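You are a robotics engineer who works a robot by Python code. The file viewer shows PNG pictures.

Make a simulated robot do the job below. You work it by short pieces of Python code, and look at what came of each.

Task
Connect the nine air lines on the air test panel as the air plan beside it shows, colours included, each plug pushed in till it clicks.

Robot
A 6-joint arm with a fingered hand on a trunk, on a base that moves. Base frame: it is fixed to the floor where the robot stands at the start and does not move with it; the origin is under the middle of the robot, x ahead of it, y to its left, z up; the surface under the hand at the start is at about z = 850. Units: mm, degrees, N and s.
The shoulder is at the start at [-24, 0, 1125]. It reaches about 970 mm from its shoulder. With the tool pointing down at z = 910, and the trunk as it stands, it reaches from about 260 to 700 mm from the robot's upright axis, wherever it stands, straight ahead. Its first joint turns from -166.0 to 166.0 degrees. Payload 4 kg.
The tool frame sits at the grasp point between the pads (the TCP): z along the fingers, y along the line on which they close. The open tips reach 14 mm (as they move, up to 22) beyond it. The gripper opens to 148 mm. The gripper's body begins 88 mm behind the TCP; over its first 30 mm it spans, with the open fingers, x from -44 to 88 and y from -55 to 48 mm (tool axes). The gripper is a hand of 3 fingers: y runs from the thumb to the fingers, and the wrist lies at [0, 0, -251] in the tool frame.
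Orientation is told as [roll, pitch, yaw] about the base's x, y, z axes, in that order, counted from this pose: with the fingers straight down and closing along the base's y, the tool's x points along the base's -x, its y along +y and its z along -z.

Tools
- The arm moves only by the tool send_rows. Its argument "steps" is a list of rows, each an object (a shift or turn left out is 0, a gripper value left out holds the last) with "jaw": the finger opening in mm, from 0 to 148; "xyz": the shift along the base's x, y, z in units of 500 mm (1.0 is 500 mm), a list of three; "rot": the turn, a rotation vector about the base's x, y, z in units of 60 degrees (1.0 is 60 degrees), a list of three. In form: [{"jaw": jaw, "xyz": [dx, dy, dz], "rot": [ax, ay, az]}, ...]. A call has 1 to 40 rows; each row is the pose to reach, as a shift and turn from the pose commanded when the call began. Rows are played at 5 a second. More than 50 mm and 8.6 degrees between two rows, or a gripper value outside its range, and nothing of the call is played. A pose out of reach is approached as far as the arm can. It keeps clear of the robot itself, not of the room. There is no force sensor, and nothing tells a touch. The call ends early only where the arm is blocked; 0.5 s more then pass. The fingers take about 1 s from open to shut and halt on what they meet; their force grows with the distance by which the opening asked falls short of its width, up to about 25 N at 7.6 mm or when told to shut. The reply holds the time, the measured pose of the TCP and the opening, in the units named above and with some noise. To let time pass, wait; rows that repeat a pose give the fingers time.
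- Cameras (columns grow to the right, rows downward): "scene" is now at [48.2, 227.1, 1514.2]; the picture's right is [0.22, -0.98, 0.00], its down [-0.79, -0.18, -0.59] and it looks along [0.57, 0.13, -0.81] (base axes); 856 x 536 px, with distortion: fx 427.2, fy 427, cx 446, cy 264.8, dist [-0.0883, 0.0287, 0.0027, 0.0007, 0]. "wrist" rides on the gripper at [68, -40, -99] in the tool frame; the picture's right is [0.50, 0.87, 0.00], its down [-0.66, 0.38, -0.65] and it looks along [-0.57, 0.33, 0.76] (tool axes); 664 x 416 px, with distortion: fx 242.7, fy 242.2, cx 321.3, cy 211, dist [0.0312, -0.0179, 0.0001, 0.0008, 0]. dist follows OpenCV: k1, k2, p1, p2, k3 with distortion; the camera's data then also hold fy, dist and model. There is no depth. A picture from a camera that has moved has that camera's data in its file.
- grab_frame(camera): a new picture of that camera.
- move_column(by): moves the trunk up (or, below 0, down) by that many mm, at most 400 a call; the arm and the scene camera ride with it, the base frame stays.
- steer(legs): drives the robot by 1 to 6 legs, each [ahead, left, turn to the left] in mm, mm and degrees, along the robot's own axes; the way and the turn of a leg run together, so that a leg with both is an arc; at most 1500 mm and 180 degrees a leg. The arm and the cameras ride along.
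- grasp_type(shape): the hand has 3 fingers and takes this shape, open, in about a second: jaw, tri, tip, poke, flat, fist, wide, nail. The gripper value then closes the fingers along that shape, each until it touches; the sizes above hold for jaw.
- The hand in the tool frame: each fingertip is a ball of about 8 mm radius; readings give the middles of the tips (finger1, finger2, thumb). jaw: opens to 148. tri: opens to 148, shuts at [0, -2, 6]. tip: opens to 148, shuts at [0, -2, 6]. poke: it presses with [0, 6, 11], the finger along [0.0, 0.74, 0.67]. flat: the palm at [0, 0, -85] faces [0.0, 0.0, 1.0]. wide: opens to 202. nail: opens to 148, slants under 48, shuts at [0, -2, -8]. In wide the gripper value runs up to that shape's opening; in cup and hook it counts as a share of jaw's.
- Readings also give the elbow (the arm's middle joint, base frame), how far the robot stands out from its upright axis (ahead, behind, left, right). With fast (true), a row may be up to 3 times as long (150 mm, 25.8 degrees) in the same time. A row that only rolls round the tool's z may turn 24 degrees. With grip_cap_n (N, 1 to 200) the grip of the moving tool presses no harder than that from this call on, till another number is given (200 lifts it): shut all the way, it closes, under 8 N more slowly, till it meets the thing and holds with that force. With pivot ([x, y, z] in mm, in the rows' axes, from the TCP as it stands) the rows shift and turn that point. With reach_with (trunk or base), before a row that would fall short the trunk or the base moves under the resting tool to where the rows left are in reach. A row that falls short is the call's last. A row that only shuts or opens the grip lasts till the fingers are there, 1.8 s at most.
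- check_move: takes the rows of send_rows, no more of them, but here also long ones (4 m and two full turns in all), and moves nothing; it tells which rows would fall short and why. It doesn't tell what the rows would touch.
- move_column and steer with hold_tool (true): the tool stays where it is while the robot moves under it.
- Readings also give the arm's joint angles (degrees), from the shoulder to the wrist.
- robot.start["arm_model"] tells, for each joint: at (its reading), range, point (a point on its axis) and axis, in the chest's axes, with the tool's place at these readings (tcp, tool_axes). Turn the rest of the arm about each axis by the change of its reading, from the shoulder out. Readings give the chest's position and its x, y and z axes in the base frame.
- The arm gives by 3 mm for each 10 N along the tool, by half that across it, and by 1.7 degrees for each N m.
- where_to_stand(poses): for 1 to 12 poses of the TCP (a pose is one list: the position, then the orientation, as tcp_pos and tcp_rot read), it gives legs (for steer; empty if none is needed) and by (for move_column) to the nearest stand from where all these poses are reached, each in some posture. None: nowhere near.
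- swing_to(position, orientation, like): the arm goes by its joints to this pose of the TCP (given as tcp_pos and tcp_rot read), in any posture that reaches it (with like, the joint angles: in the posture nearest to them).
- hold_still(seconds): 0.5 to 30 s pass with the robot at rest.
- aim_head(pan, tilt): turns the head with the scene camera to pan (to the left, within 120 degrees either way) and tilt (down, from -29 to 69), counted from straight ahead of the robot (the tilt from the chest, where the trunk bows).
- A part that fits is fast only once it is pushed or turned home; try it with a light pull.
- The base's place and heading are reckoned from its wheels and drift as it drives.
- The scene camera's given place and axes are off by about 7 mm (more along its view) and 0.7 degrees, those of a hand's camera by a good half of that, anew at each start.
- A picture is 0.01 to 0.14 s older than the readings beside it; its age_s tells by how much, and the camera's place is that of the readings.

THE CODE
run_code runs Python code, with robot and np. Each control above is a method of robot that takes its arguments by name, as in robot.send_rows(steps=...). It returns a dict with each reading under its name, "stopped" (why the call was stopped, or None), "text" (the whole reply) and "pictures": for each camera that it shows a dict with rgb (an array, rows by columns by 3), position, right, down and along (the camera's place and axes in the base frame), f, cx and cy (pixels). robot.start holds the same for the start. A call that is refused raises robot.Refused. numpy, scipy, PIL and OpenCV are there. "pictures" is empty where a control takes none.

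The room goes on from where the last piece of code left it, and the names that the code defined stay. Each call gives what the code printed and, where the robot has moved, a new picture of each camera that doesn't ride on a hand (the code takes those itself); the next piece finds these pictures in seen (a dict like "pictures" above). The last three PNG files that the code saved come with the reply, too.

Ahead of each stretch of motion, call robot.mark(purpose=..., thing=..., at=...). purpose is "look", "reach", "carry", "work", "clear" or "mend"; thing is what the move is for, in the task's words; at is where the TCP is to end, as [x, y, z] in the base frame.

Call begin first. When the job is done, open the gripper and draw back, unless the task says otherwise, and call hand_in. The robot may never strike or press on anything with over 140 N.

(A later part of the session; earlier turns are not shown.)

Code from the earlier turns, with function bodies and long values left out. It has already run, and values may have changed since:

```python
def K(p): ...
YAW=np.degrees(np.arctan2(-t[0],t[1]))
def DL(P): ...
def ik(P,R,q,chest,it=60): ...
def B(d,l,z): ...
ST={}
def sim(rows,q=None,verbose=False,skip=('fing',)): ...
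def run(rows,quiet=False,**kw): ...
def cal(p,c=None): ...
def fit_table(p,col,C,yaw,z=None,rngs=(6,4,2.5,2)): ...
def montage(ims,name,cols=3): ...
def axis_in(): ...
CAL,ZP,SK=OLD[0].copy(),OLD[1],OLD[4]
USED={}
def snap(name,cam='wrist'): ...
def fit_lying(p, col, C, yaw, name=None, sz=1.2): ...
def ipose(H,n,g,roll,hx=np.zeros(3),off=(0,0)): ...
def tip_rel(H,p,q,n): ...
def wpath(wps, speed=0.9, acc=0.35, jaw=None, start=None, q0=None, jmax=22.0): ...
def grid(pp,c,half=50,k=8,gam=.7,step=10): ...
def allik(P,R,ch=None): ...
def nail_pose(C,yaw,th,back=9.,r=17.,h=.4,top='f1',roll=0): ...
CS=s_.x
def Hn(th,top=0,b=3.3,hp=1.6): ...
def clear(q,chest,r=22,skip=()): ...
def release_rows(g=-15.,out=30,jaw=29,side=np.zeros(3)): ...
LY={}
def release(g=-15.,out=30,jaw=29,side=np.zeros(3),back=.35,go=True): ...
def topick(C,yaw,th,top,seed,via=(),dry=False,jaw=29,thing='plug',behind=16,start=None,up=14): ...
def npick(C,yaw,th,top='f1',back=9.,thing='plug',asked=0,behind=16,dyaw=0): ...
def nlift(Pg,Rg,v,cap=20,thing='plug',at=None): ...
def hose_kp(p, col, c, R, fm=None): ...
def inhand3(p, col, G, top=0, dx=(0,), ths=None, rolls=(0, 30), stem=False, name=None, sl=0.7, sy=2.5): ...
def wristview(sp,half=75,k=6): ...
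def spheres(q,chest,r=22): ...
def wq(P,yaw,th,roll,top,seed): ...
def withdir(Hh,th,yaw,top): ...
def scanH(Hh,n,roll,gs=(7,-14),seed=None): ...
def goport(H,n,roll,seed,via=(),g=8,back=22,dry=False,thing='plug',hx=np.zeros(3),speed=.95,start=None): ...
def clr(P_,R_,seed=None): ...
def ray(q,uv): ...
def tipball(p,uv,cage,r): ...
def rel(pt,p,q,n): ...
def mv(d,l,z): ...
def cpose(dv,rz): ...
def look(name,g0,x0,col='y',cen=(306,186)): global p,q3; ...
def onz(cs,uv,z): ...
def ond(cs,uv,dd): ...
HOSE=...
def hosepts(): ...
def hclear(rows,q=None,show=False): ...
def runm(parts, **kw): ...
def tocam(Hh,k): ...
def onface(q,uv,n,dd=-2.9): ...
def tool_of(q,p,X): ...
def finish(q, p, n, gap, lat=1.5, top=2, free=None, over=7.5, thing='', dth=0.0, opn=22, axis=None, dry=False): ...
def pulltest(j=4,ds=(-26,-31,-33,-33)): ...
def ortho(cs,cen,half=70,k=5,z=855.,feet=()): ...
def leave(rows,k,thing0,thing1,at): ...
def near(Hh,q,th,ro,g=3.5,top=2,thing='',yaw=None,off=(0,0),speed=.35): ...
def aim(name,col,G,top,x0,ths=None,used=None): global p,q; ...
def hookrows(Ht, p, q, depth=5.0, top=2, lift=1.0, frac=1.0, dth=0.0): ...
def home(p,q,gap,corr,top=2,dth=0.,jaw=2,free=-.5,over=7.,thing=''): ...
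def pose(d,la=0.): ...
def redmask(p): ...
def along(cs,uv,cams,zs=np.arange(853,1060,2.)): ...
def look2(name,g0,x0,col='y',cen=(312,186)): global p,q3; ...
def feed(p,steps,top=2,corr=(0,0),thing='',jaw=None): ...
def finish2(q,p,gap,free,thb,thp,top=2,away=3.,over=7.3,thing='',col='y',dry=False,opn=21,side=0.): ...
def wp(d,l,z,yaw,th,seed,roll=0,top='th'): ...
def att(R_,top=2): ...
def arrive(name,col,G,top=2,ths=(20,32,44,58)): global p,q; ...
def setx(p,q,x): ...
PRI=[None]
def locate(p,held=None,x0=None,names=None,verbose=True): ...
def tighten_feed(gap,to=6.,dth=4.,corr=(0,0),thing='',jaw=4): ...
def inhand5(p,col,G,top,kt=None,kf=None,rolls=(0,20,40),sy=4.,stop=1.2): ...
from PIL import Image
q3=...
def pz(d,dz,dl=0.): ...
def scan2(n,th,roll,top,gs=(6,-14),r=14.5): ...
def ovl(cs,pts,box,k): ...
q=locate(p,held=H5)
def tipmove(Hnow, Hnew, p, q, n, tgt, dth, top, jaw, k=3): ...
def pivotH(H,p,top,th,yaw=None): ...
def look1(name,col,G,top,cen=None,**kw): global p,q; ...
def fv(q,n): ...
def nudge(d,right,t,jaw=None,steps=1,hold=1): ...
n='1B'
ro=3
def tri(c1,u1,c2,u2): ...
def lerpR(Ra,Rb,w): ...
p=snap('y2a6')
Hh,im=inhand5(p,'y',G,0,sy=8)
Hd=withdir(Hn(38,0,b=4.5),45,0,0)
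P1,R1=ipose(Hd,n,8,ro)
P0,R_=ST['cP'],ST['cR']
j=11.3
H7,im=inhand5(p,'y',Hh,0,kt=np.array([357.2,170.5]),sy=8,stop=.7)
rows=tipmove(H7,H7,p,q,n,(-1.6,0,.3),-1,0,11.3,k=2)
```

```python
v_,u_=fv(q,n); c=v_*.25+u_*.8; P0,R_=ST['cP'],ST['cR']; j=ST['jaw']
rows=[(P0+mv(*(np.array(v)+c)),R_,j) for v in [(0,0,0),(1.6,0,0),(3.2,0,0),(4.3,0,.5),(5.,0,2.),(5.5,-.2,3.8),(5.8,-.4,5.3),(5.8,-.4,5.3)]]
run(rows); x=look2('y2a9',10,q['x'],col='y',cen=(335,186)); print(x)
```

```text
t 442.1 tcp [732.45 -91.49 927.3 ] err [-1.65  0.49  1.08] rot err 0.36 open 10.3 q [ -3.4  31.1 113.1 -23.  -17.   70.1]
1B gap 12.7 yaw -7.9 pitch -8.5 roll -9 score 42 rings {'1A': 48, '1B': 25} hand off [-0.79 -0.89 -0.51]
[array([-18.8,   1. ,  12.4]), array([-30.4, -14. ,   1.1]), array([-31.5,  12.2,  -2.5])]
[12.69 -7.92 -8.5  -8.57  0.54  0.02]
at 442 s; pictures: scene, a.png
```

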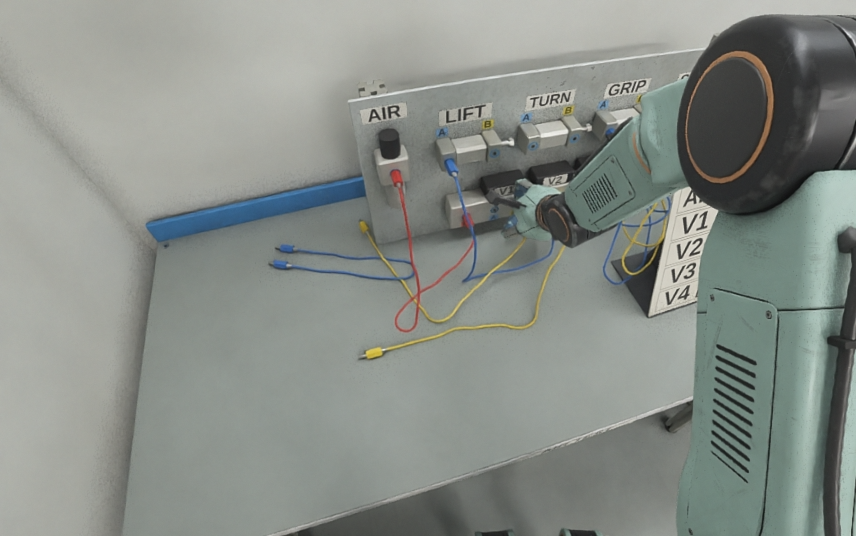

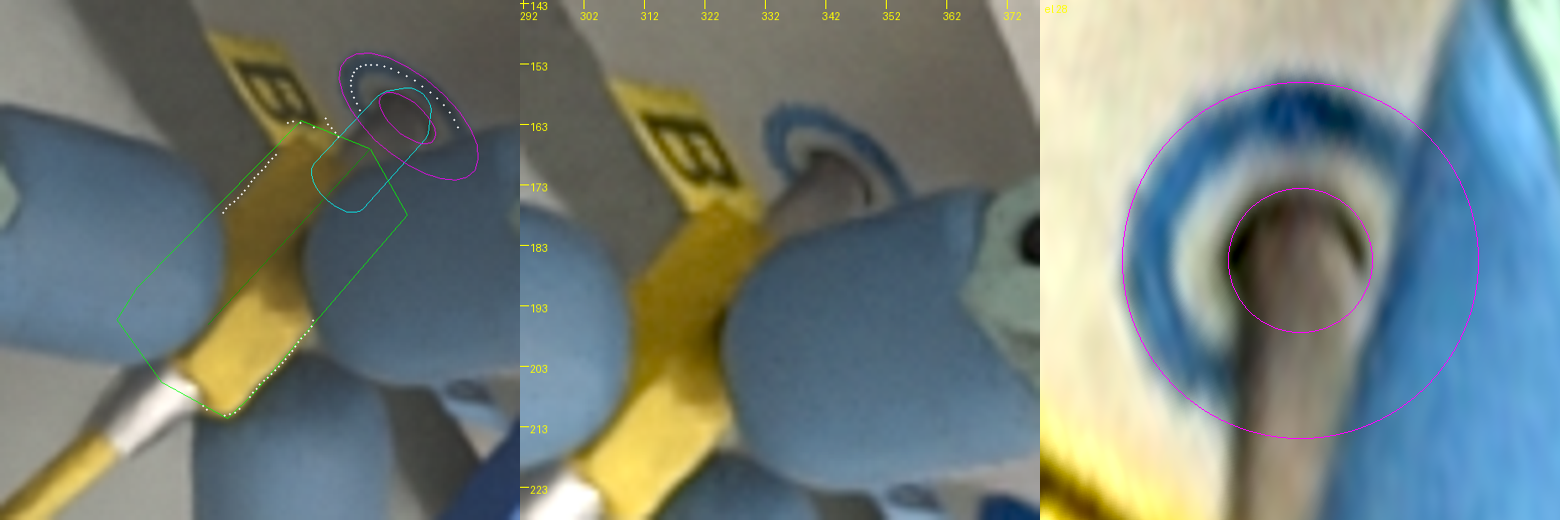

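```python
run([(ST['cP'],ST['cR'],7.5)],quiet=True,grip_cap_n=200)
feed(p,[(1.8,3),(3.6,6),(5.4,8.5)],top=0,corr=(.5,1.),thing='yellow plug into V1 B')
x=look2('y2a10',6,q['x'],col='y',cen=(335,186)); print(x)
a,b=finish2(q3,p,6.2,[-.6,-.3,.3],50,52,top=0,thing='yellow plug into V1 B',dry=True,opn=20)
```

```text
[(1, 'manif', 'fing1a'), (11, 'plugs', 'fing2b'), (41, 'cyl', 'fing5a'), (43, 'panel', 'fing2a')]
t 444.1 tcp [736.98 -90.66 930.3 ] err [-2.47  0.79  1.61] rot err 0.02 open 9.3 q [ -2.8  32.9 116.5 -17.4 -30.   64.1]
[  4.8   2.9 -12.1 -10.6   7.9  -7.3   0.5 -14.6  -8.2]
1B gap 5.7 yaw 3.9 pitch 1.7 roll 45 score 31 rings {'1A': 48, '1B': 25} hand off [-1.04 -1.2  -0.16]
[array([-22.1,   0.5,  13.5]), array([-24.9, -12.1,   2.6]), array([-26.6,  12.9,   0.6])]
[ 5.74  3.9   1.67 45.19  0.01 -0.03]
from [-25.6   1.    2.8] 52.5 clear [(6, 'manif', 'fing1a'), (13, 'plugs', 'fing2b')] [(8, 'manif', 'fing2a'), (16, 'plugs', 'fing2b')] [(4, 'manif', 'fing1a'), (12, 'plugs', 'fing2b'), (44, 'cyl', 'fing4a')]
at 444 s; pictures: scene, a.png
```

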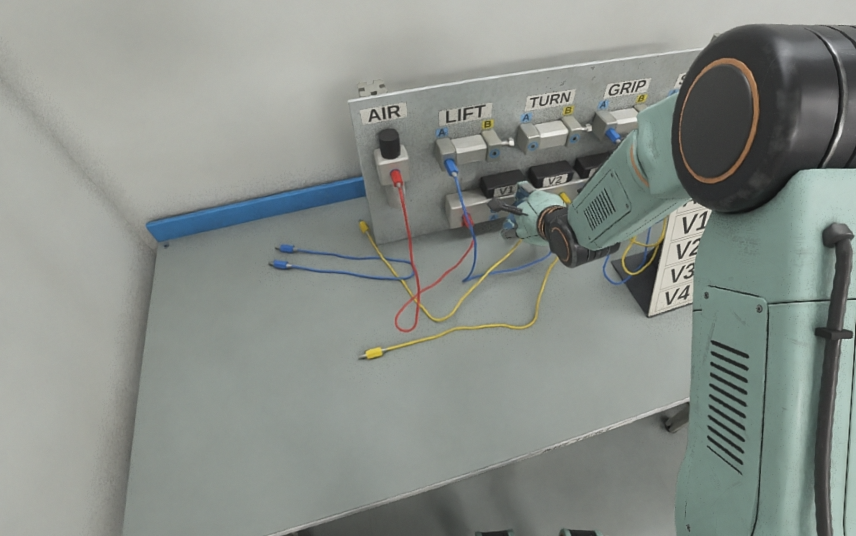

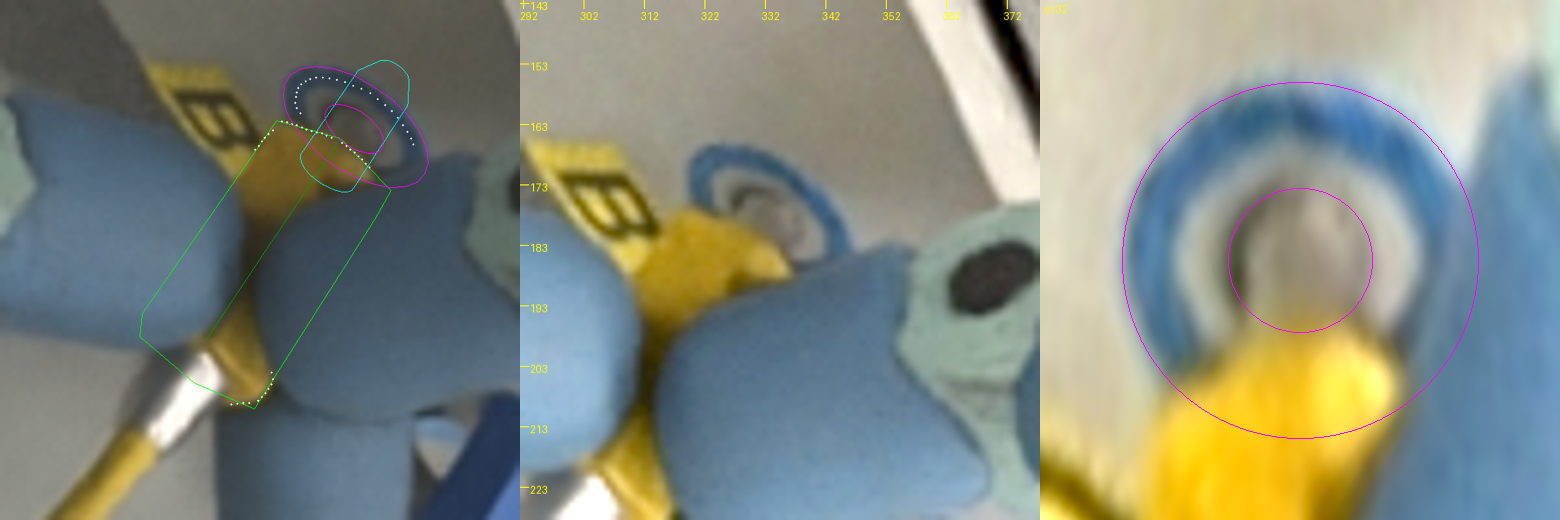

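```python
finish2(q3,p,5.7,[-.6,-.7,0.1],50,52,top=0,thing='yellow plug into V1 B',opn=20,over=7.)
x=look2('y2a11',0.5,[-7,-.5,1],col='y',cen=(325,186)); print(x)
```

```text
from [-25.6   0.6   2.6] 52.5 clear [(5, 'manif', 'fing1a'), (13, 'plugs', 'fing2b')] [(8, 'manif', 'fing2a'), (16, 'plugs', 'fing2b')] [(4, 'manif', 'fing1a'), (12, 'plugs', 'fing2b'), (44, 'cyl', 'fing4a')]
t 447.2 tcp [735.54 -89.18 928.  ] err [-7.71  2.85  0.68] rot err 0.41 open 12.8 q [ -2.8  32.9 116.2 -18.1 -28.8  64.8]
[  6.2   5.3 -13.  -12.4   7.3  -9.9  -0.1 -14.4  -8.6]
1B gap 0.7 yaw -1.8 pitch -3.9 roll -3 score 44 rings {'1A': 48} hand off [-7.03  0.14  0.21]
[array([-23.4,   0. ,  15.1]), array([-30.3, -11.7,   1.9]), array([-29.4,  13.2,  -0.4])]
[ 0.71 -1.84 -3.94 -3.31 -0.29  0.08]
at 447 s; pictures: scene, a.png
```

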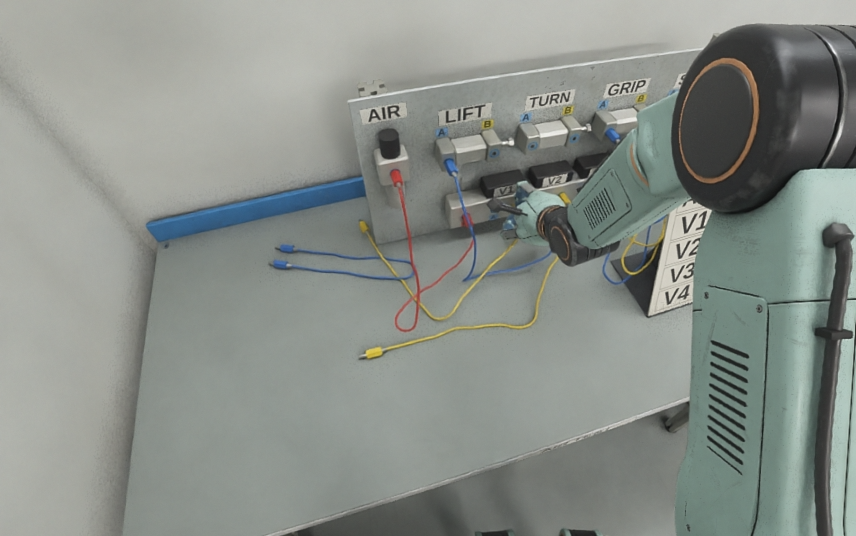

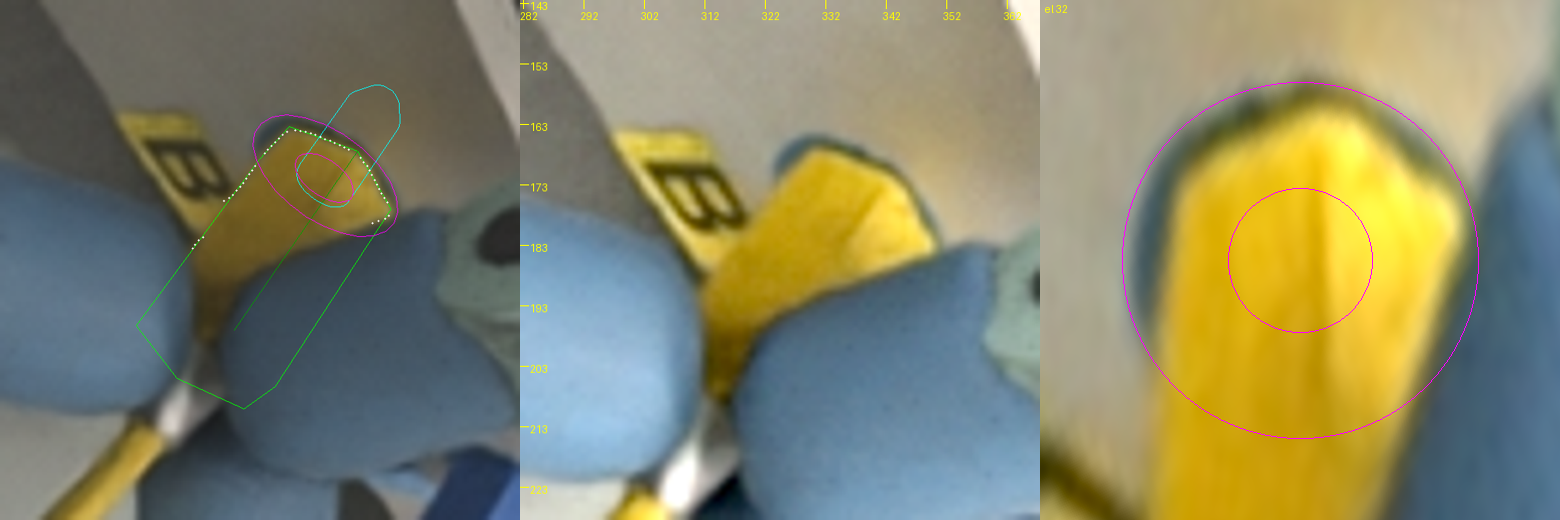

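```python
pulltest(6,(-27,-31,-33.5,-33.5)); x=look2('y2a12',.5,[-1,0,1],col='y',cen=(325,186)); print(x)
s=seen['scene']; cs=cal(s,CS)
for nm_,col in [('B1a','b'),('B1b','b'),('Y1a','y')]:
    f=fit_table(cs,col,*LY[nm_]); print(nm_,DL(f[0]),round(f[1]-YAW),round(f[3],2),len(f[2])); LY[nm_]=(f[0],f[1])
f=fit_table(cs,'y',onz(cs,(364,226),ZP),YAW+15); print('Y2b',DL(f[0]),f[1]-YAW,f[3]); LY['Y2b']=(f[0],f[1])
C,yw=LY['B1a']; ft=[]
for tp in ('f1','th'):
  for dy in (-15,-10):
    Pg,Rg=nail_pose(C,yw+dy,39,back=7.5,top=tp)
    for q_ in allik(Pg,Rg): print(tp,dy,q_.round(),clear(q_,ST['ch'],r=21)[:3])
Pg,Rg=nail_pose(C,yw-12,39,back=7.5,top='th')
ortho(cs,(720,230),half=200,k=3,feet=[(Pg,Rg,27,(255,0,255))]).save('b.png')
for tp in (0,2):
    for r in (5,12,20): print(tp,r,scan2('1A',45,r,tp))
```

```text
t 448.3 tcp [734.77 -90.72 928.1 ] err [3.21 1.19 0.78] rot err 0.15 open 10.8 q [ -2.6  32.7 117.  -17.7 -30.2  64.3]
[  7.    4.2 -12.3 -12.5   7.1  -7.6   0.2 -14.2  -8.5]
1B gap 0.7 yaw -0.2 pitch -3.0 roll -3 score 43 rings {'1A': 48} hand off [ 3.08 -0.18  1.04]
[array([-24.4,   1.2,  15.6]), array([-30.2, -11.8,   1.1]), array([-30.7,  13. ,   0.7])]
[ 0.74 -0.21 -2.99 -3.02 -0.49  0.13]
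B1a [802.03 375.81 859.92] 62 0.14 23
B1b [839.55 360.14 859.92] 65 0.44 24
Y1a [563.56 237.08 859.92] 89 0.12 31
Y2b [847.58 200.29 859.92] 11.409420117253347 0.41402122552729786
f1 -15 [-39.  58.  69.  46.  17.  -8.] [(-4, 'table', 'fing1t'), (69, 'reg', 'wrist'), (72, 'plugs', 'wrist')]
f1 -10 [-38.  58.  67.  47.  21. -14.] [(-4, 'table', 'fing1t'), (57, 'reg', 'wrist'), (62, 'plugs', 'fore')]
f1 -10 [ -38.   58.   67. -133.  -21.  166.] [(-4, 'table', 'fing1t'), (57, 'reg', 'wrist'), (61, 'plugs', 'fore')]
th -15 [-39.  58.  69.  46.  17. 112.] [(-4, 'table', 'fing1a'), (69, 'reg', 'wrist'), (72, 'plugs', 'wrist')]
th -10 [-38.  58.  67.  47.  21. 106.] [(-4, 'table', 'fing1b'), (57, 'reg', 'wrist'), (62, 'plugs', 'fore')]
0 5 [([-9, 30, 117, -2, -20, 52], {'manif': (-7, 'fing1a'), 'plugs': (10, 'fing3t')})]
0 12 [([-12, 30, 118, 17, -22, 31], {'manif': (-7, 'fing1a'), 'plugs': (10, 'fing3t')})]
0 20 [([-15, 31, 118, 33, -27, 13], {'manif': (-7, 'fing1a'), 'plugs': (10, 'fing3t')})]
2 5 []
2 12 [([-12, 30, 118, 17, -22, 151], {'manif': (-7, 'fing1t'), 'plugs': (10, 'fing3b')})]
2 20 [([-15, 31, 118, 33, -27, 133], {'manif': (-7, 'fing1t'), 'plugs': (10, 'fing3b')})]
at 448 s; pictures: scene, a.png, b.png
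```

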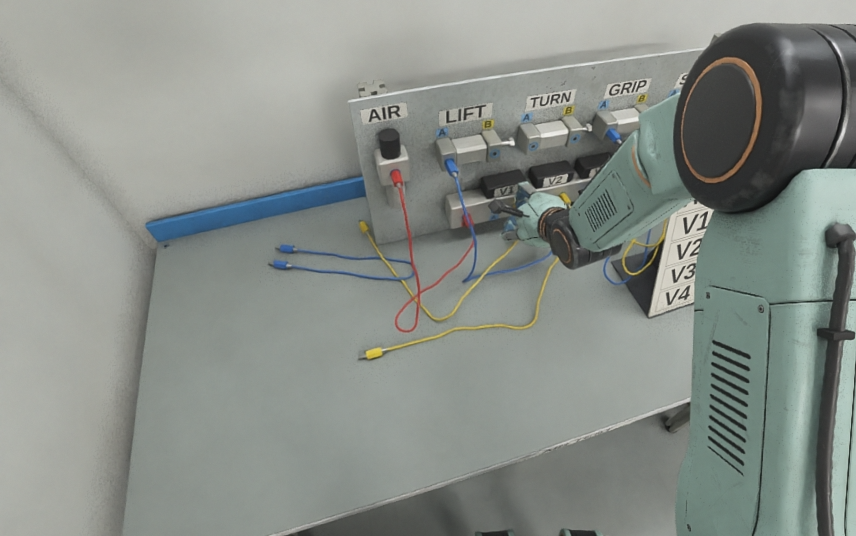

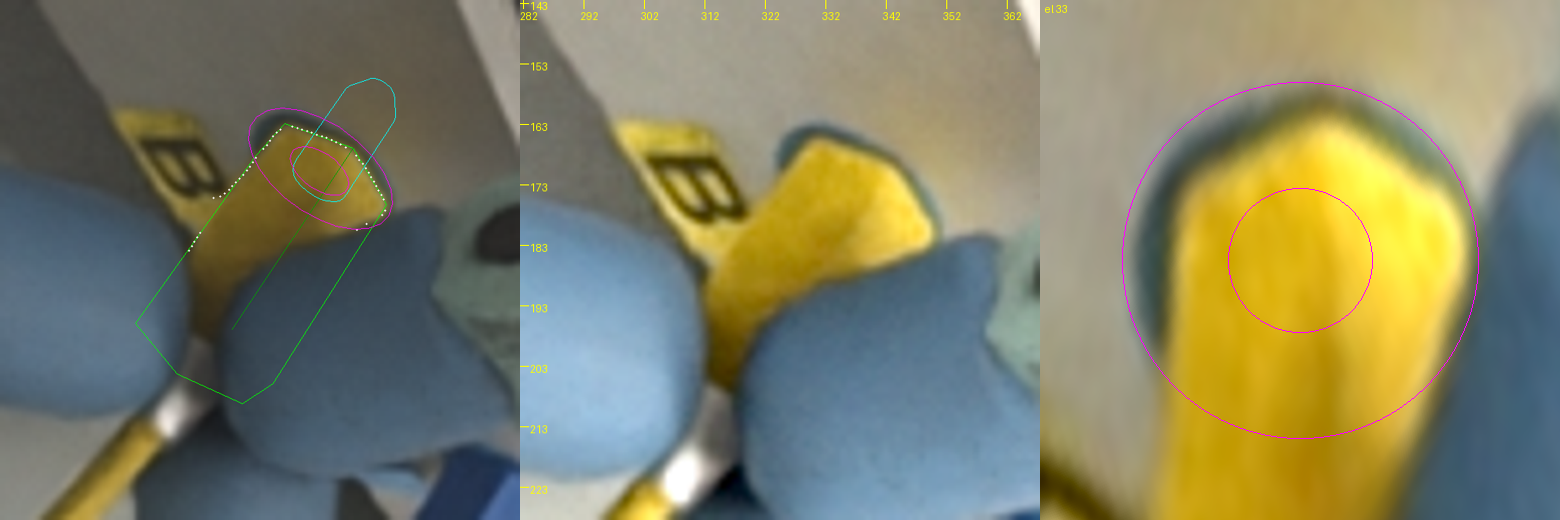

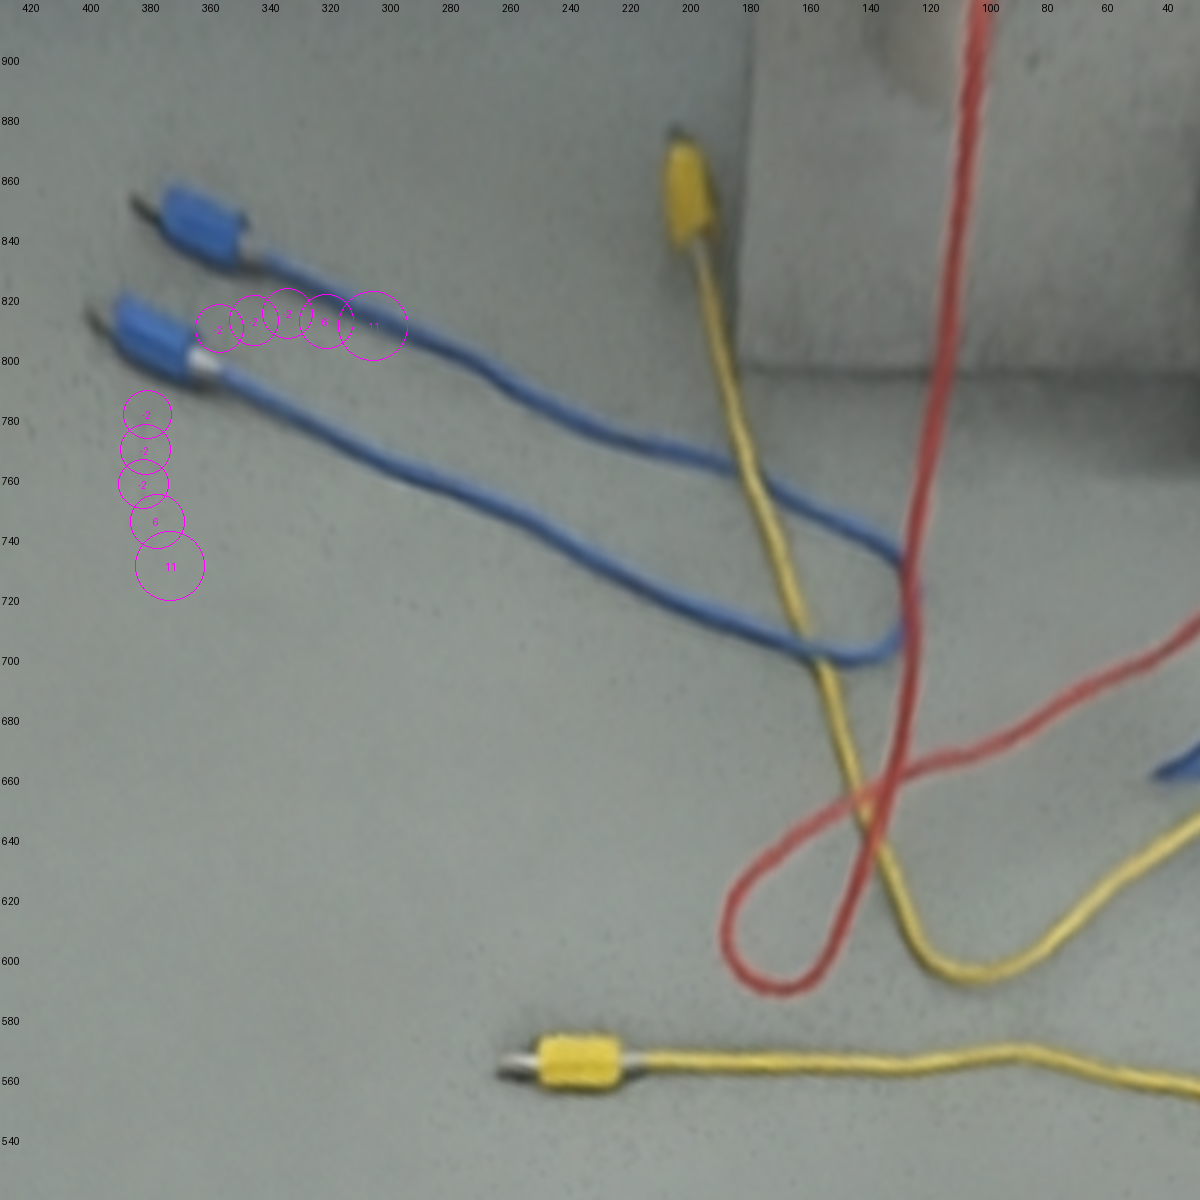

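```python
USED['1B']=1; DY=-11
HOSE['1B']=[(722,-92,928),(700,-88,915),(665,-50,885),(640,10,866),(600,90,855)]
P0,R_=ST['cP'],ST['cR']; u=ST['u']
rel_rows=[(P0+u*.5+axis_in()*2.5,R_,17),(P0+u*14-axis_in()*7,R_,21)]
Pg,Rg=nail_pose(C,yw+DY,39,back=7.5,top='th'); Pa=Pg+[0,0,17]
qa=ik(Pa,Rg,np.array([-39,58,69,46,17,112.]),ST['ch'])[0]; print(qa)
via=[(B(690,-84,962),[-15,-21,66]),(B(600,-35,985),[-6,-4,72]),(B(548,90,990),[8,7,82]),(B(590,240,980),[24,12,94]),(B(715,335,935),[38,15,105]),(Pa+B(-10,-7,22),None),(Pa,qa)]
rows=wpath(via,speed=.95,jaw=27,start=rel_rows[-1]); rows[-1]=(Pa,Rg,27)
rows=rel_rows+rows
sim(rows,verbose=True); hclear(rows[2:]); print([att(r_[1],2) for r_ in rows[::3]])
```

```text
[-37.86  56.37  68.16  44.74  20.93 110.18]
0 [734.06 -91.91 927.82] [ -2.49  32.69 117.06 -17.87 -30.04  64.4 ] 0.0 0 (60, 'plugs', 'cam')
1 [724.57 -91.1  941.3 ] [ -2.29  30.1  119.14 -18.5  -29.59  64.92] 0.0 3 (60, 'plugs', 'cam')
2 [711.16 -89.35 950.89] [ -2.77  27.07 120.92 -17.14 -26.02  65.23] 0.0 4 (61, 'plugs', 'cam')
3 [682.18 -81.67 964.91] [ -3.96  21.63 124.37 -14.26 -19.33  66.35] 0.0 7 (71, 'plugs', 'cam')
4 [642.14 -64.79 976.56] [ -5.87  15.4  128.74 -10.78 -11.76  68.59] 0.0 8 (91, 'plugs', 'cam')
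5 [605.28 -40.31 984.26] [ -8.54  10.17 132.4   -6.98  -5.04  71.58] 0.0 7 (113, 'plugs', 'cam')
6 [578.32  -4.54 987.35] [-12.61   6.76 134.78  -3.16   0.09  75.8 ] 0.0 5 (130, 'plugs', 'cam')
7 [559.04  36.08 989.11] [-17.39   4.73 136.17   2.04   3.67  78.15] 0.0 5 (146, 'plugs', 'cam')
8 [548.5   79.75 989.96] [-22.57   4.31 135.98   6.73   6.47  81.36] 0.0 5 (149, 'plugs', 'cam')
9 [551.04 124.6  989.33] [-27.56   6.05 133.57  11.53   8.48  84.8 ] 0.0 5 (141, 'plugs', 'cam')
10 [561.15 168.42 987.04] [-31.89   9.14 129.78  16.04   9.93  88.07] 0.0 5 (132, 'plugs', 'cam')
11 [576.13 210.73 983.49] [-35.45  13.03 125.    20.53  11.14  91.4 ] 0.0 5 (126, 'plugs', 'cam')
12 [596.67 250.34 978.12] [-38.05  17.64 119.24  25.33  12.32  95.09] 0.0 6 (122, 'plugs', 'cam')
13 [627.89 280.97 967.91] [-39.14  23.26 112.31  29.84  13.13  98.43] 0.0 7 (115, 'plugs', 'cam')
14 [663.51 305.38 955.13] [-39.46  29.14 104.87  33.55  13.78 101.47] 0.0 7 (107, 'reg', 'cam')
15 [700.47 326.86 940.94] [-39.45  35.15  96.96  36.85  14.56 104.07] 0.0 8 (98, 'panel', 'cam')
16 [738.11 346.61 926.04] [-39.19  41.38  88.27  39.51  15.92 106.14] 0.0 9 (88, 'plugs', 'wrist')
17 [776.66 363.36 909.9 ] [-38.61  48.04  78.54  41.56  17.93 107.72] 0.0 10 (70, 'plugs', 'wrist')
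18 [799.31 375.06 889.46] [-38.12  53.65  71.11  43.59  19.91 109.29] 0.0 7 (62, 'reg', 'wrist')
19 [804.77 379.17 874.42] [-37.86  56.37  68.16  44.74  20.93 110.18] 0.0 3 (59, 'reg', 'wrist')
rows 20 end q [-37.86  56.37  68.16  44.74  20.93 110.18] max dq 10 max err 0.0 clear (59, 'reg', 'wrist', 19)
hoses {'LA': (45, 'cam', 0), 'AIR': (54, 'fing4t', 0), '2A': (31, 'fing2b', 0), 'GA': (75, 'fing4b', 0), '2B': (63, 'fing2b', 0), '1B': (24, 'fing0t', 0)}
['lean 52 head 134 roll -41', 'lean 45 head 126 roll -37', 'lean 31 head 105 roll -30', 'lean 26 head 92 roll -24', 'lean 28 head 78 roll -17', 'lean 33 head 61 roll -9', 'lean 39 head 52 roll -2']
at 448 s; pictures: none, as the robot has not moved
```

```python
leave(rows,3,'yellow plug in V1 B','blue plug for V1 A',Pg)
p=snap('b1a0'); r_=fit_lying(p,'b',C,yw,sz=.6)
if r_: C,yw,im=r_; montage([im,Image.fromarray(p['rgb']).resize((940,589))],'a.png',2)
```

```text
t 453.2 tcp [803.54 379.84 876.3 ] err [-1.23  0.68  1.88] rot err 0.41 open 26.6 q [-38.   56.2  68.   43.5  21.  111.3]
plug [800.27 373.92 859.57] yaw 63.6 edges 54 13 True rms 0.16
at 453 s; pictures: scene, a.png
```

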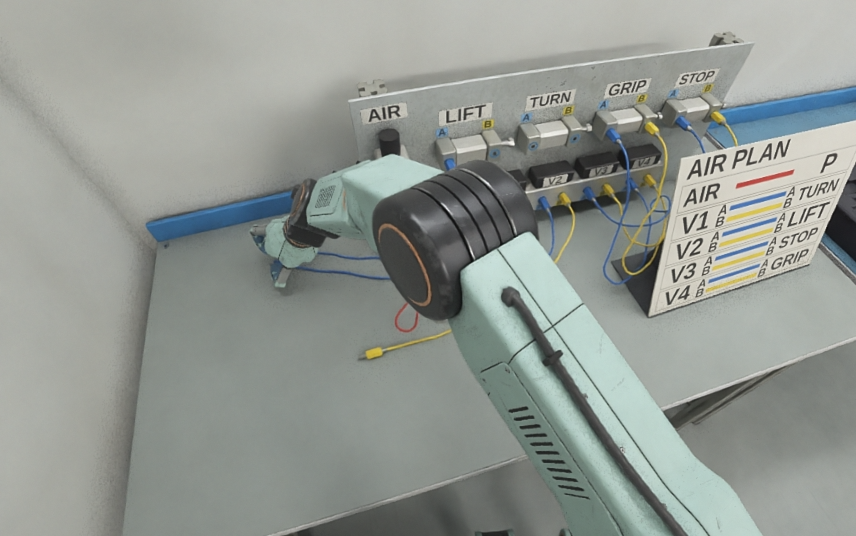

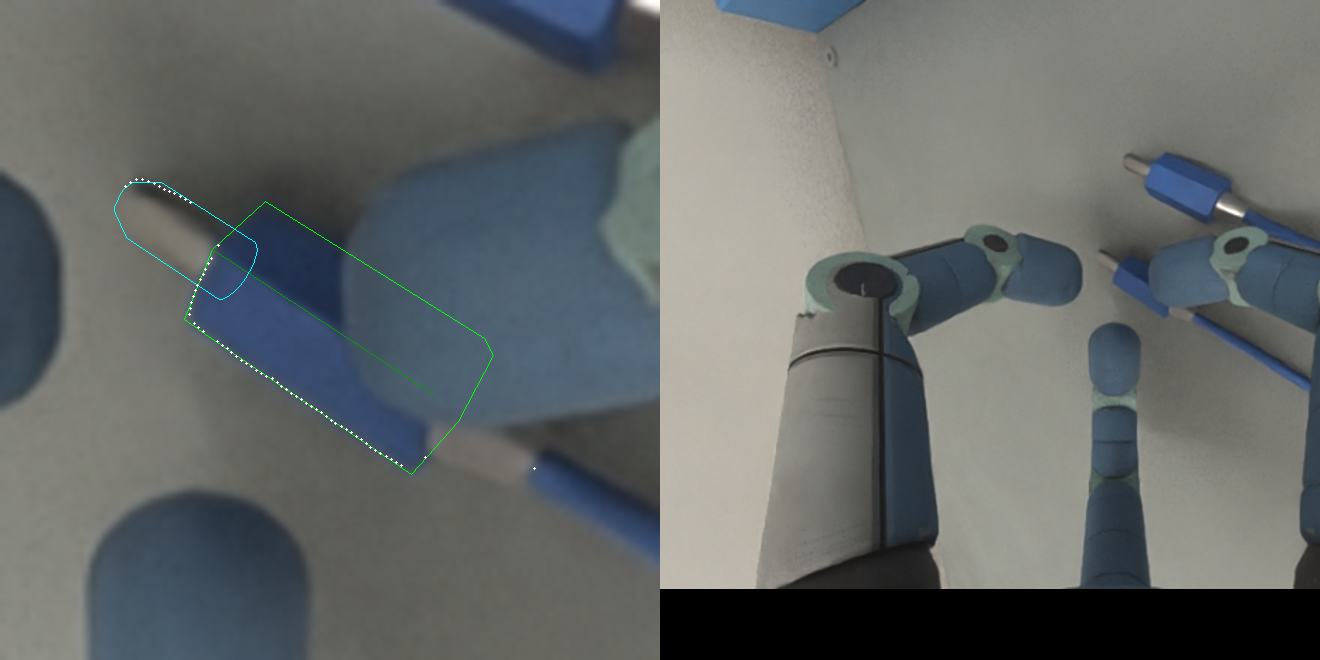

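```python
Pg,Rg,G=npick(C,yw,38.5,'th',back=7.5,thing='blue plug for V1 A',asked=8,behind=2,dyaw=-12)
p=snap('b1a1'); Hh,im=inhand5(p,'b',G,2,sy=8)
montage([im,grid(p,(312,186),half=50,k=7)],'a.png',2)
```

```text
t 455.1 tcp [803.65 377.09 858.2 ] err [ 0.7  -0.21  2.84] rot err 0.36 open 15.4 q [-37.7  58.2  67.2  44.8  21.1 109. ]
closed [ 14.3   5.9  -8.4 -12.8   5.3  -8.9   0.8 -12.6 -10.2]
fit c [-1.1 -0.8 -2.4] yaw -0.9 th 33.8 tip [21.1 -1.2 12.5] tips [ -7.2 -13.6   2.5  -7.4  13.5   2.9   7.    0.3  14.1] score [1, 1, 1]
at 455 s; pictures: scene, a.png
```

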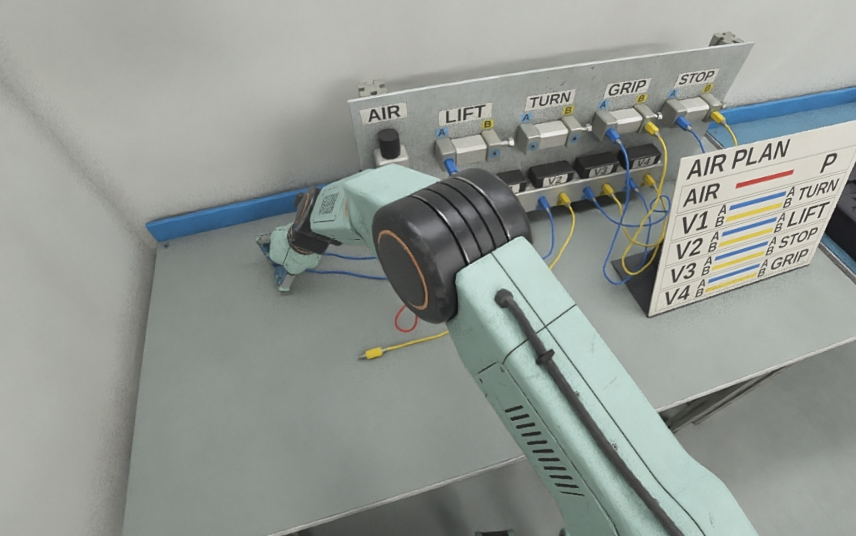

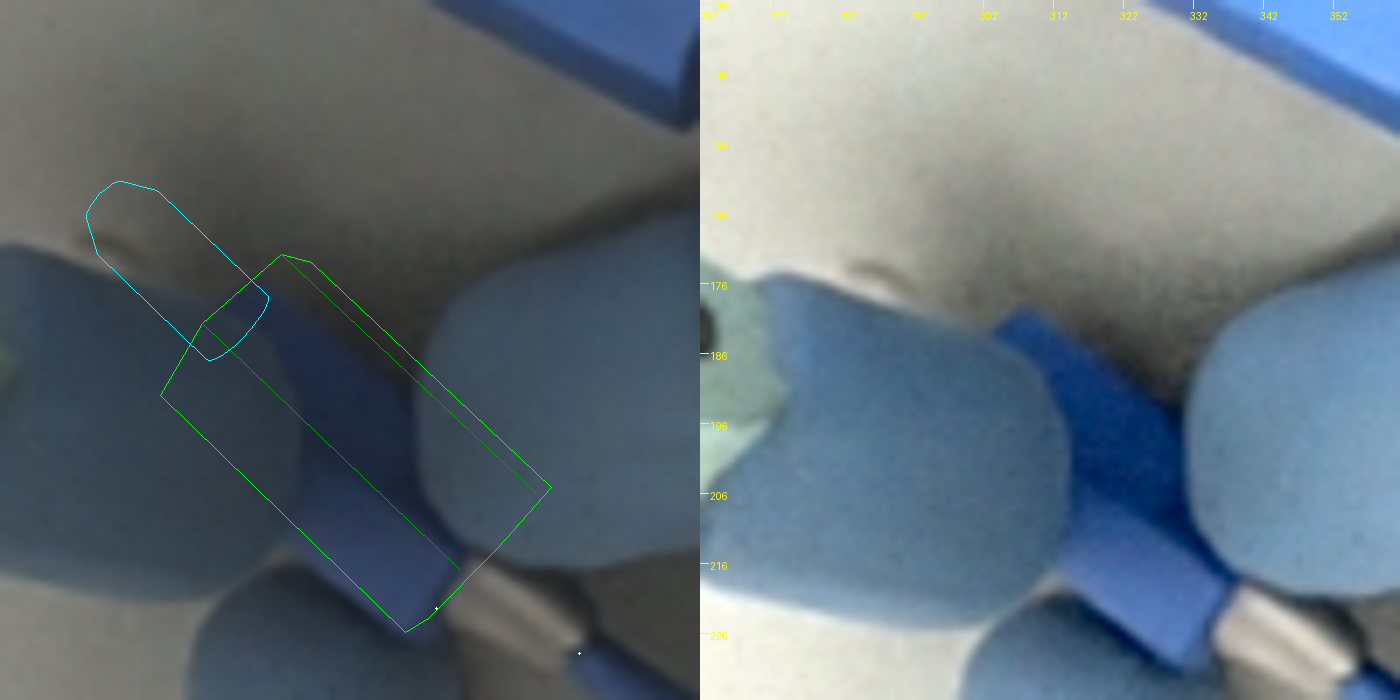

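```python
n='1A'; ro=14; PRI[0]=[-.4,-2,2.3]
Hd=withdir(Hn(37,2,b=4.5),44,0,2); P1,R1=ipose(Hd,n,9,ro); print(allik(P1,R1))
lift=[(ST['cP']+[0,0,5],ST['cR'],8),(ST['cP']+[0,0,16],ST['cR'],8)]
via=[(B(765,360,897),[42,17,109]),(B(640,320,903),[34,8,110]),(B(535,235,903),[26,2,114]),(B(505,110,908),[22,-2,122]),(B(515,5,935),[20,-7,132]),(B(620,-45,935),[21,-16,143])]
rows=goport(Hd,n,ro,np.array([-12,30,118,20,-22,147.]),via=via,back=25,g=9,dry=2,start=lift[-1]); hclear(rows); print(DL(P1)); print([att(r_[1],2) for r_ in rows[::3]])
```

```text
[array([-12.96,  30.55, 117.43,  23.5 , -22.49, 144.57])]
0 [791.57 371.49 882.98] [-38.08  53.44  72.34  43.44  20.03 109.59] 0.0 5 (24, 'table', 'fing1b')
1 [763.18 359.29 897.23] [-38.88  47.79  81.01  41.91  16.82 108.99] 0.0 9 (38, 'table', 'fing1b')
2 [718.44 345.76 900.82] [-40.23  42.14  91.26  39.26  13.18 109.15] 0.0 10 (42, 'table', 'fing1b')
3 [673.38 332.85 902.56] [-41.62  37.26 100.38  36.39  10.12 109.49] 0.0 9 (44, 'table', 'fing1b')
4 [630.05 315.06 903.  ] [-42.57  32.81 108.9   33.4    7.39 110.06] 0.0 9 (44, 'table', 'fing1b')
5 [589.75 291.12 903.  ] [-42.75  28.63 116.83  30.61   5.24 111.  ] 0.0 8 (45, 'table', 'fing1b')
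6 [553.73 261.2  903.  ] [-42.02  24.67 124.25  28.06   3.34 112.29] 0.0 7 (46, 'table', 'fing1b')
7 [529.23 221.63 903.1 ] [-39.48  21.17 130.58  26.16   1.43 113.91] 0.0 6 (46, 'table', 'fing1b')
8 [514.7  177.08 904.34] [-35.32  18.16 135.43  26.53   0.04 114.59] 0.0 5 (48, 'table', 'fing1b')
9 [506.16 131.06 906.62] [-30.2   15.61 139.1   23.4   -1.26 119.56] 0.0 5 (50, 'table', 'fing1b')
10 [505.51  86.18 912.1 ] [-24.67  13.43 141.48  21.79  -2.89 123.53] 0.0 6 (55, 'table', 'fing1b')
11 [508.36  45.87 924.62] [-19.57  10.7  143.17  20.77  -4.51 127.14] 0.0 5 (67, 'table', 'fing1b')
12 [513.63  10.57 934.58] [-15.21   9.1  143.94  20.15  -6.52 131.07] 0.0 4 (76, 'table', 'fing1b')
13 [536.04 -16.69 935.  ] [-12.38  11.15 141.72  20.23  -9.43 135.73] 0.0 5 (75, 'table', 'fing2b')
14 [578.73 -35.78 935.  ] [-11.17  15.19 136.6   20.71 -12.61 139.82] 0.0 5 (73, 'table', 'fing2b')
15 [624.52 -45.38 934.88] [-11.3   19.6  131.19  20.99 -16.49 143.35] 0.0 5 (70, 'table', 'fing2b')
16 [670.62 -48.1  926.99] [-12.36  25.46 125.97  20.73 -22.99 146.63] 0.0 6 (52, 'plugs', 'fing2t')
17 [704.88 -48.96 923.36] [-12.82  29.25 121.02  20.94 -24.92 147.23] 0.0 5 (28, 'manif', 'fing2t')
18 [722.16 -49.11 923.36] [-12.96  30.55 117.43  23.48 -22.49 144.59] 0.0 4 (10, 'manif', 'fing2t')
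rows 19 end q [-12.96  30.55 117.43  23.48 -22.49 144.59] max dq 10 max err 0.0 clear (10, 'manif', 'fing2t', 18)
hoses {'LA': (31, 'fing5b', 18), 'AIR': (14, 'fing4b', 18), '2A': (42, 'fing2b', 17), 'GA': (124, 'fing4a', 16), '2B': (90, 'fing2a', 16), '1B': (9, 'fing2a', 18)}
[722.16 -49.11 923.36]
['lean 38 head 52 roll -1', 'lean 31 head 57 roll -7', 'lean 23 head 62 roll -9', 'lean 20 head 48 roll -9', 'lean 26 head 24 roll -12', 'lean 37 head 4 roll -13', 'lean 46 head -1 roll -14']
at 455 s; pictures: none, as the robot has not moved
```

```python
robot.mark(purpose='carry',thing='blue plug to V1 A',at=[float(v) for v in P1])
rows=[(a_,b_,8) for a_,b_,_ in rows]
run(lift+rows+[rows[-1]],grip_cap_n=15); print(ST['tips'].ravel())
H6=look1('b1a2','b',withdir(Hn(37,2,b=4.5),37,0,2),2,sy=8); Image.fromarray(p['rgb']).resize((1328,832),Image.BICUBIC).save('w.png')
```

```text
t 460.0 tcp [720.73 -48.58 924.8 ] err [-1.44  0.53  1.44] rot err 0.38 open 8.3 q [-13.   30.5 117.6  23.1 -22.7 144.8]
[ 12.8   5.7  -7.1 -12.8   4.9  -6.5   0.3 -10.   -8.6]
fit c [-0.3  0.9  0.6] yaw 2.5 th 37.8 tip [20.8  2.1 17. ] tips [ -9.6 -13.4   2.4  -7.5  12.1   3.3   2.4  -1.8  13.6] score [31, 31, 31]
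hand off [-0.08  0.39  0.16  0.78  0.23 -0.18] sd [0.25 0.18 0.39] {'1A': 48, '1B': 19} score 58
tip (array([-7.23,  1.31,  0.26]), array([  3.09,   5.47, -10.96])) off [-1.36 -0.35  2.03] [array([-43. , -12.9,   2.6]), array([-42. ,  12. ,  -3.1]), array([-32.7,   1.8,  11.4])]
at 460 s; pictures: scene, a.png, w.png
```

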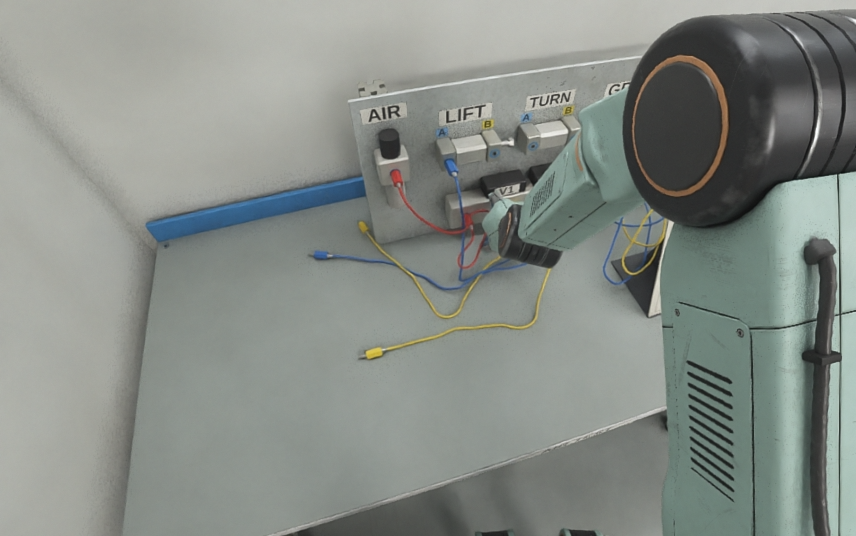

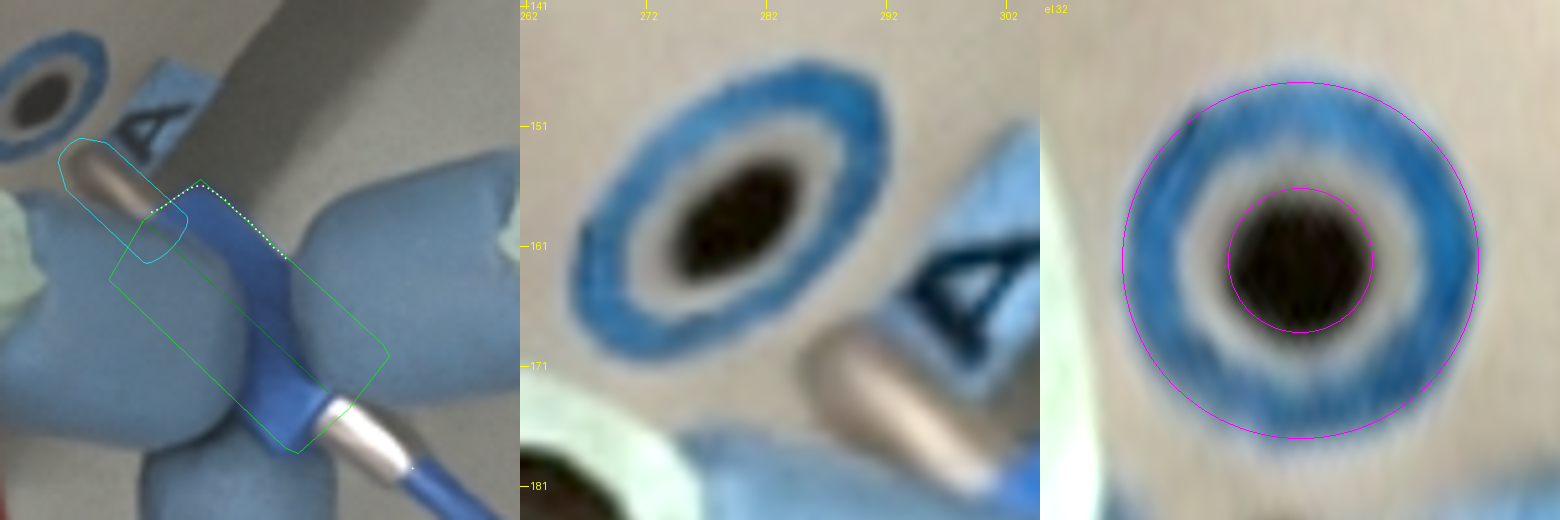

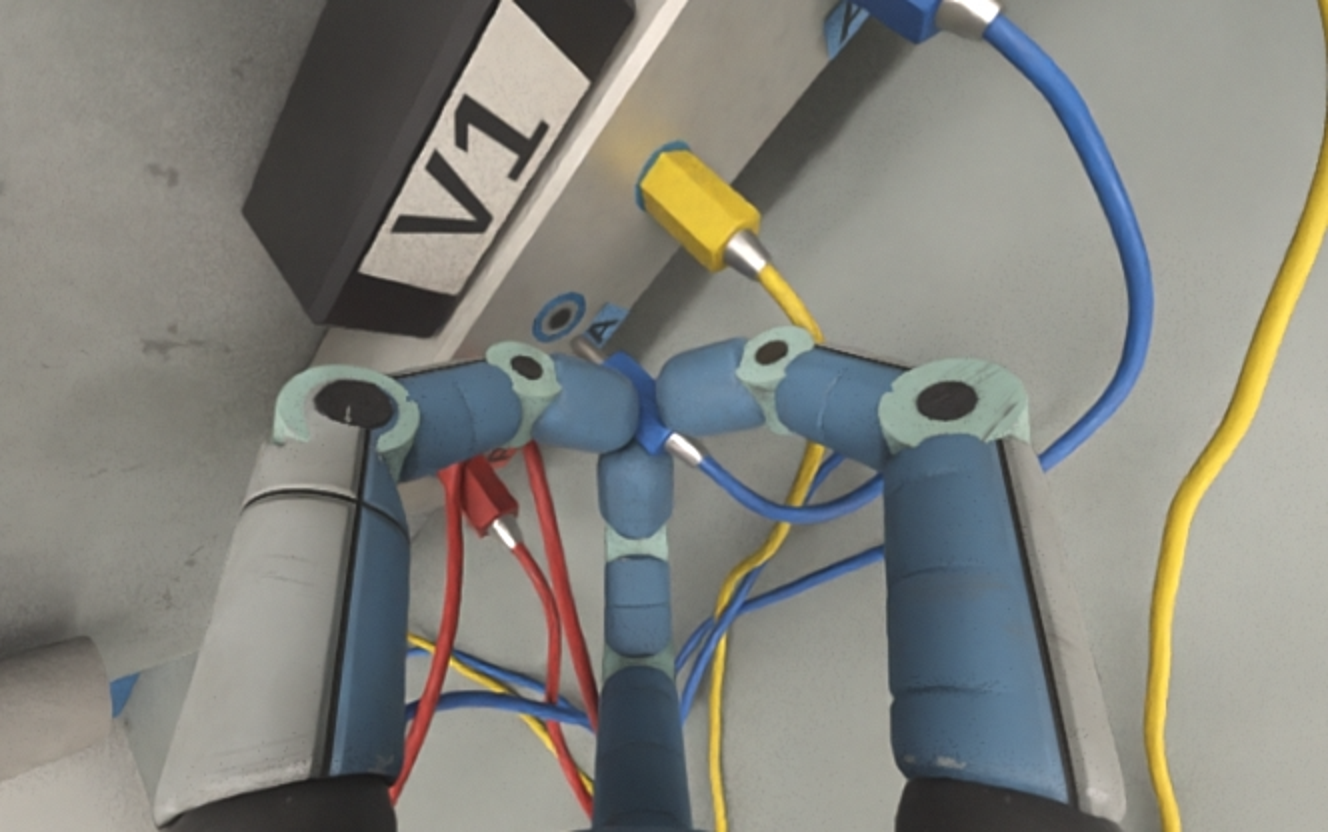

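```python
s=seen['scene']; Image.fromarray(s['rgb'][160:330,380:580]).resize((1200,1020),Image.BICUBIC).save('a.png')
Image.fromarray(p['rgb'][170:416,170:380]).resize((1050,1230),Image.BICUBIC).save('b.png')
```

```text
at 460 s; pictures: a.png, b.png
```

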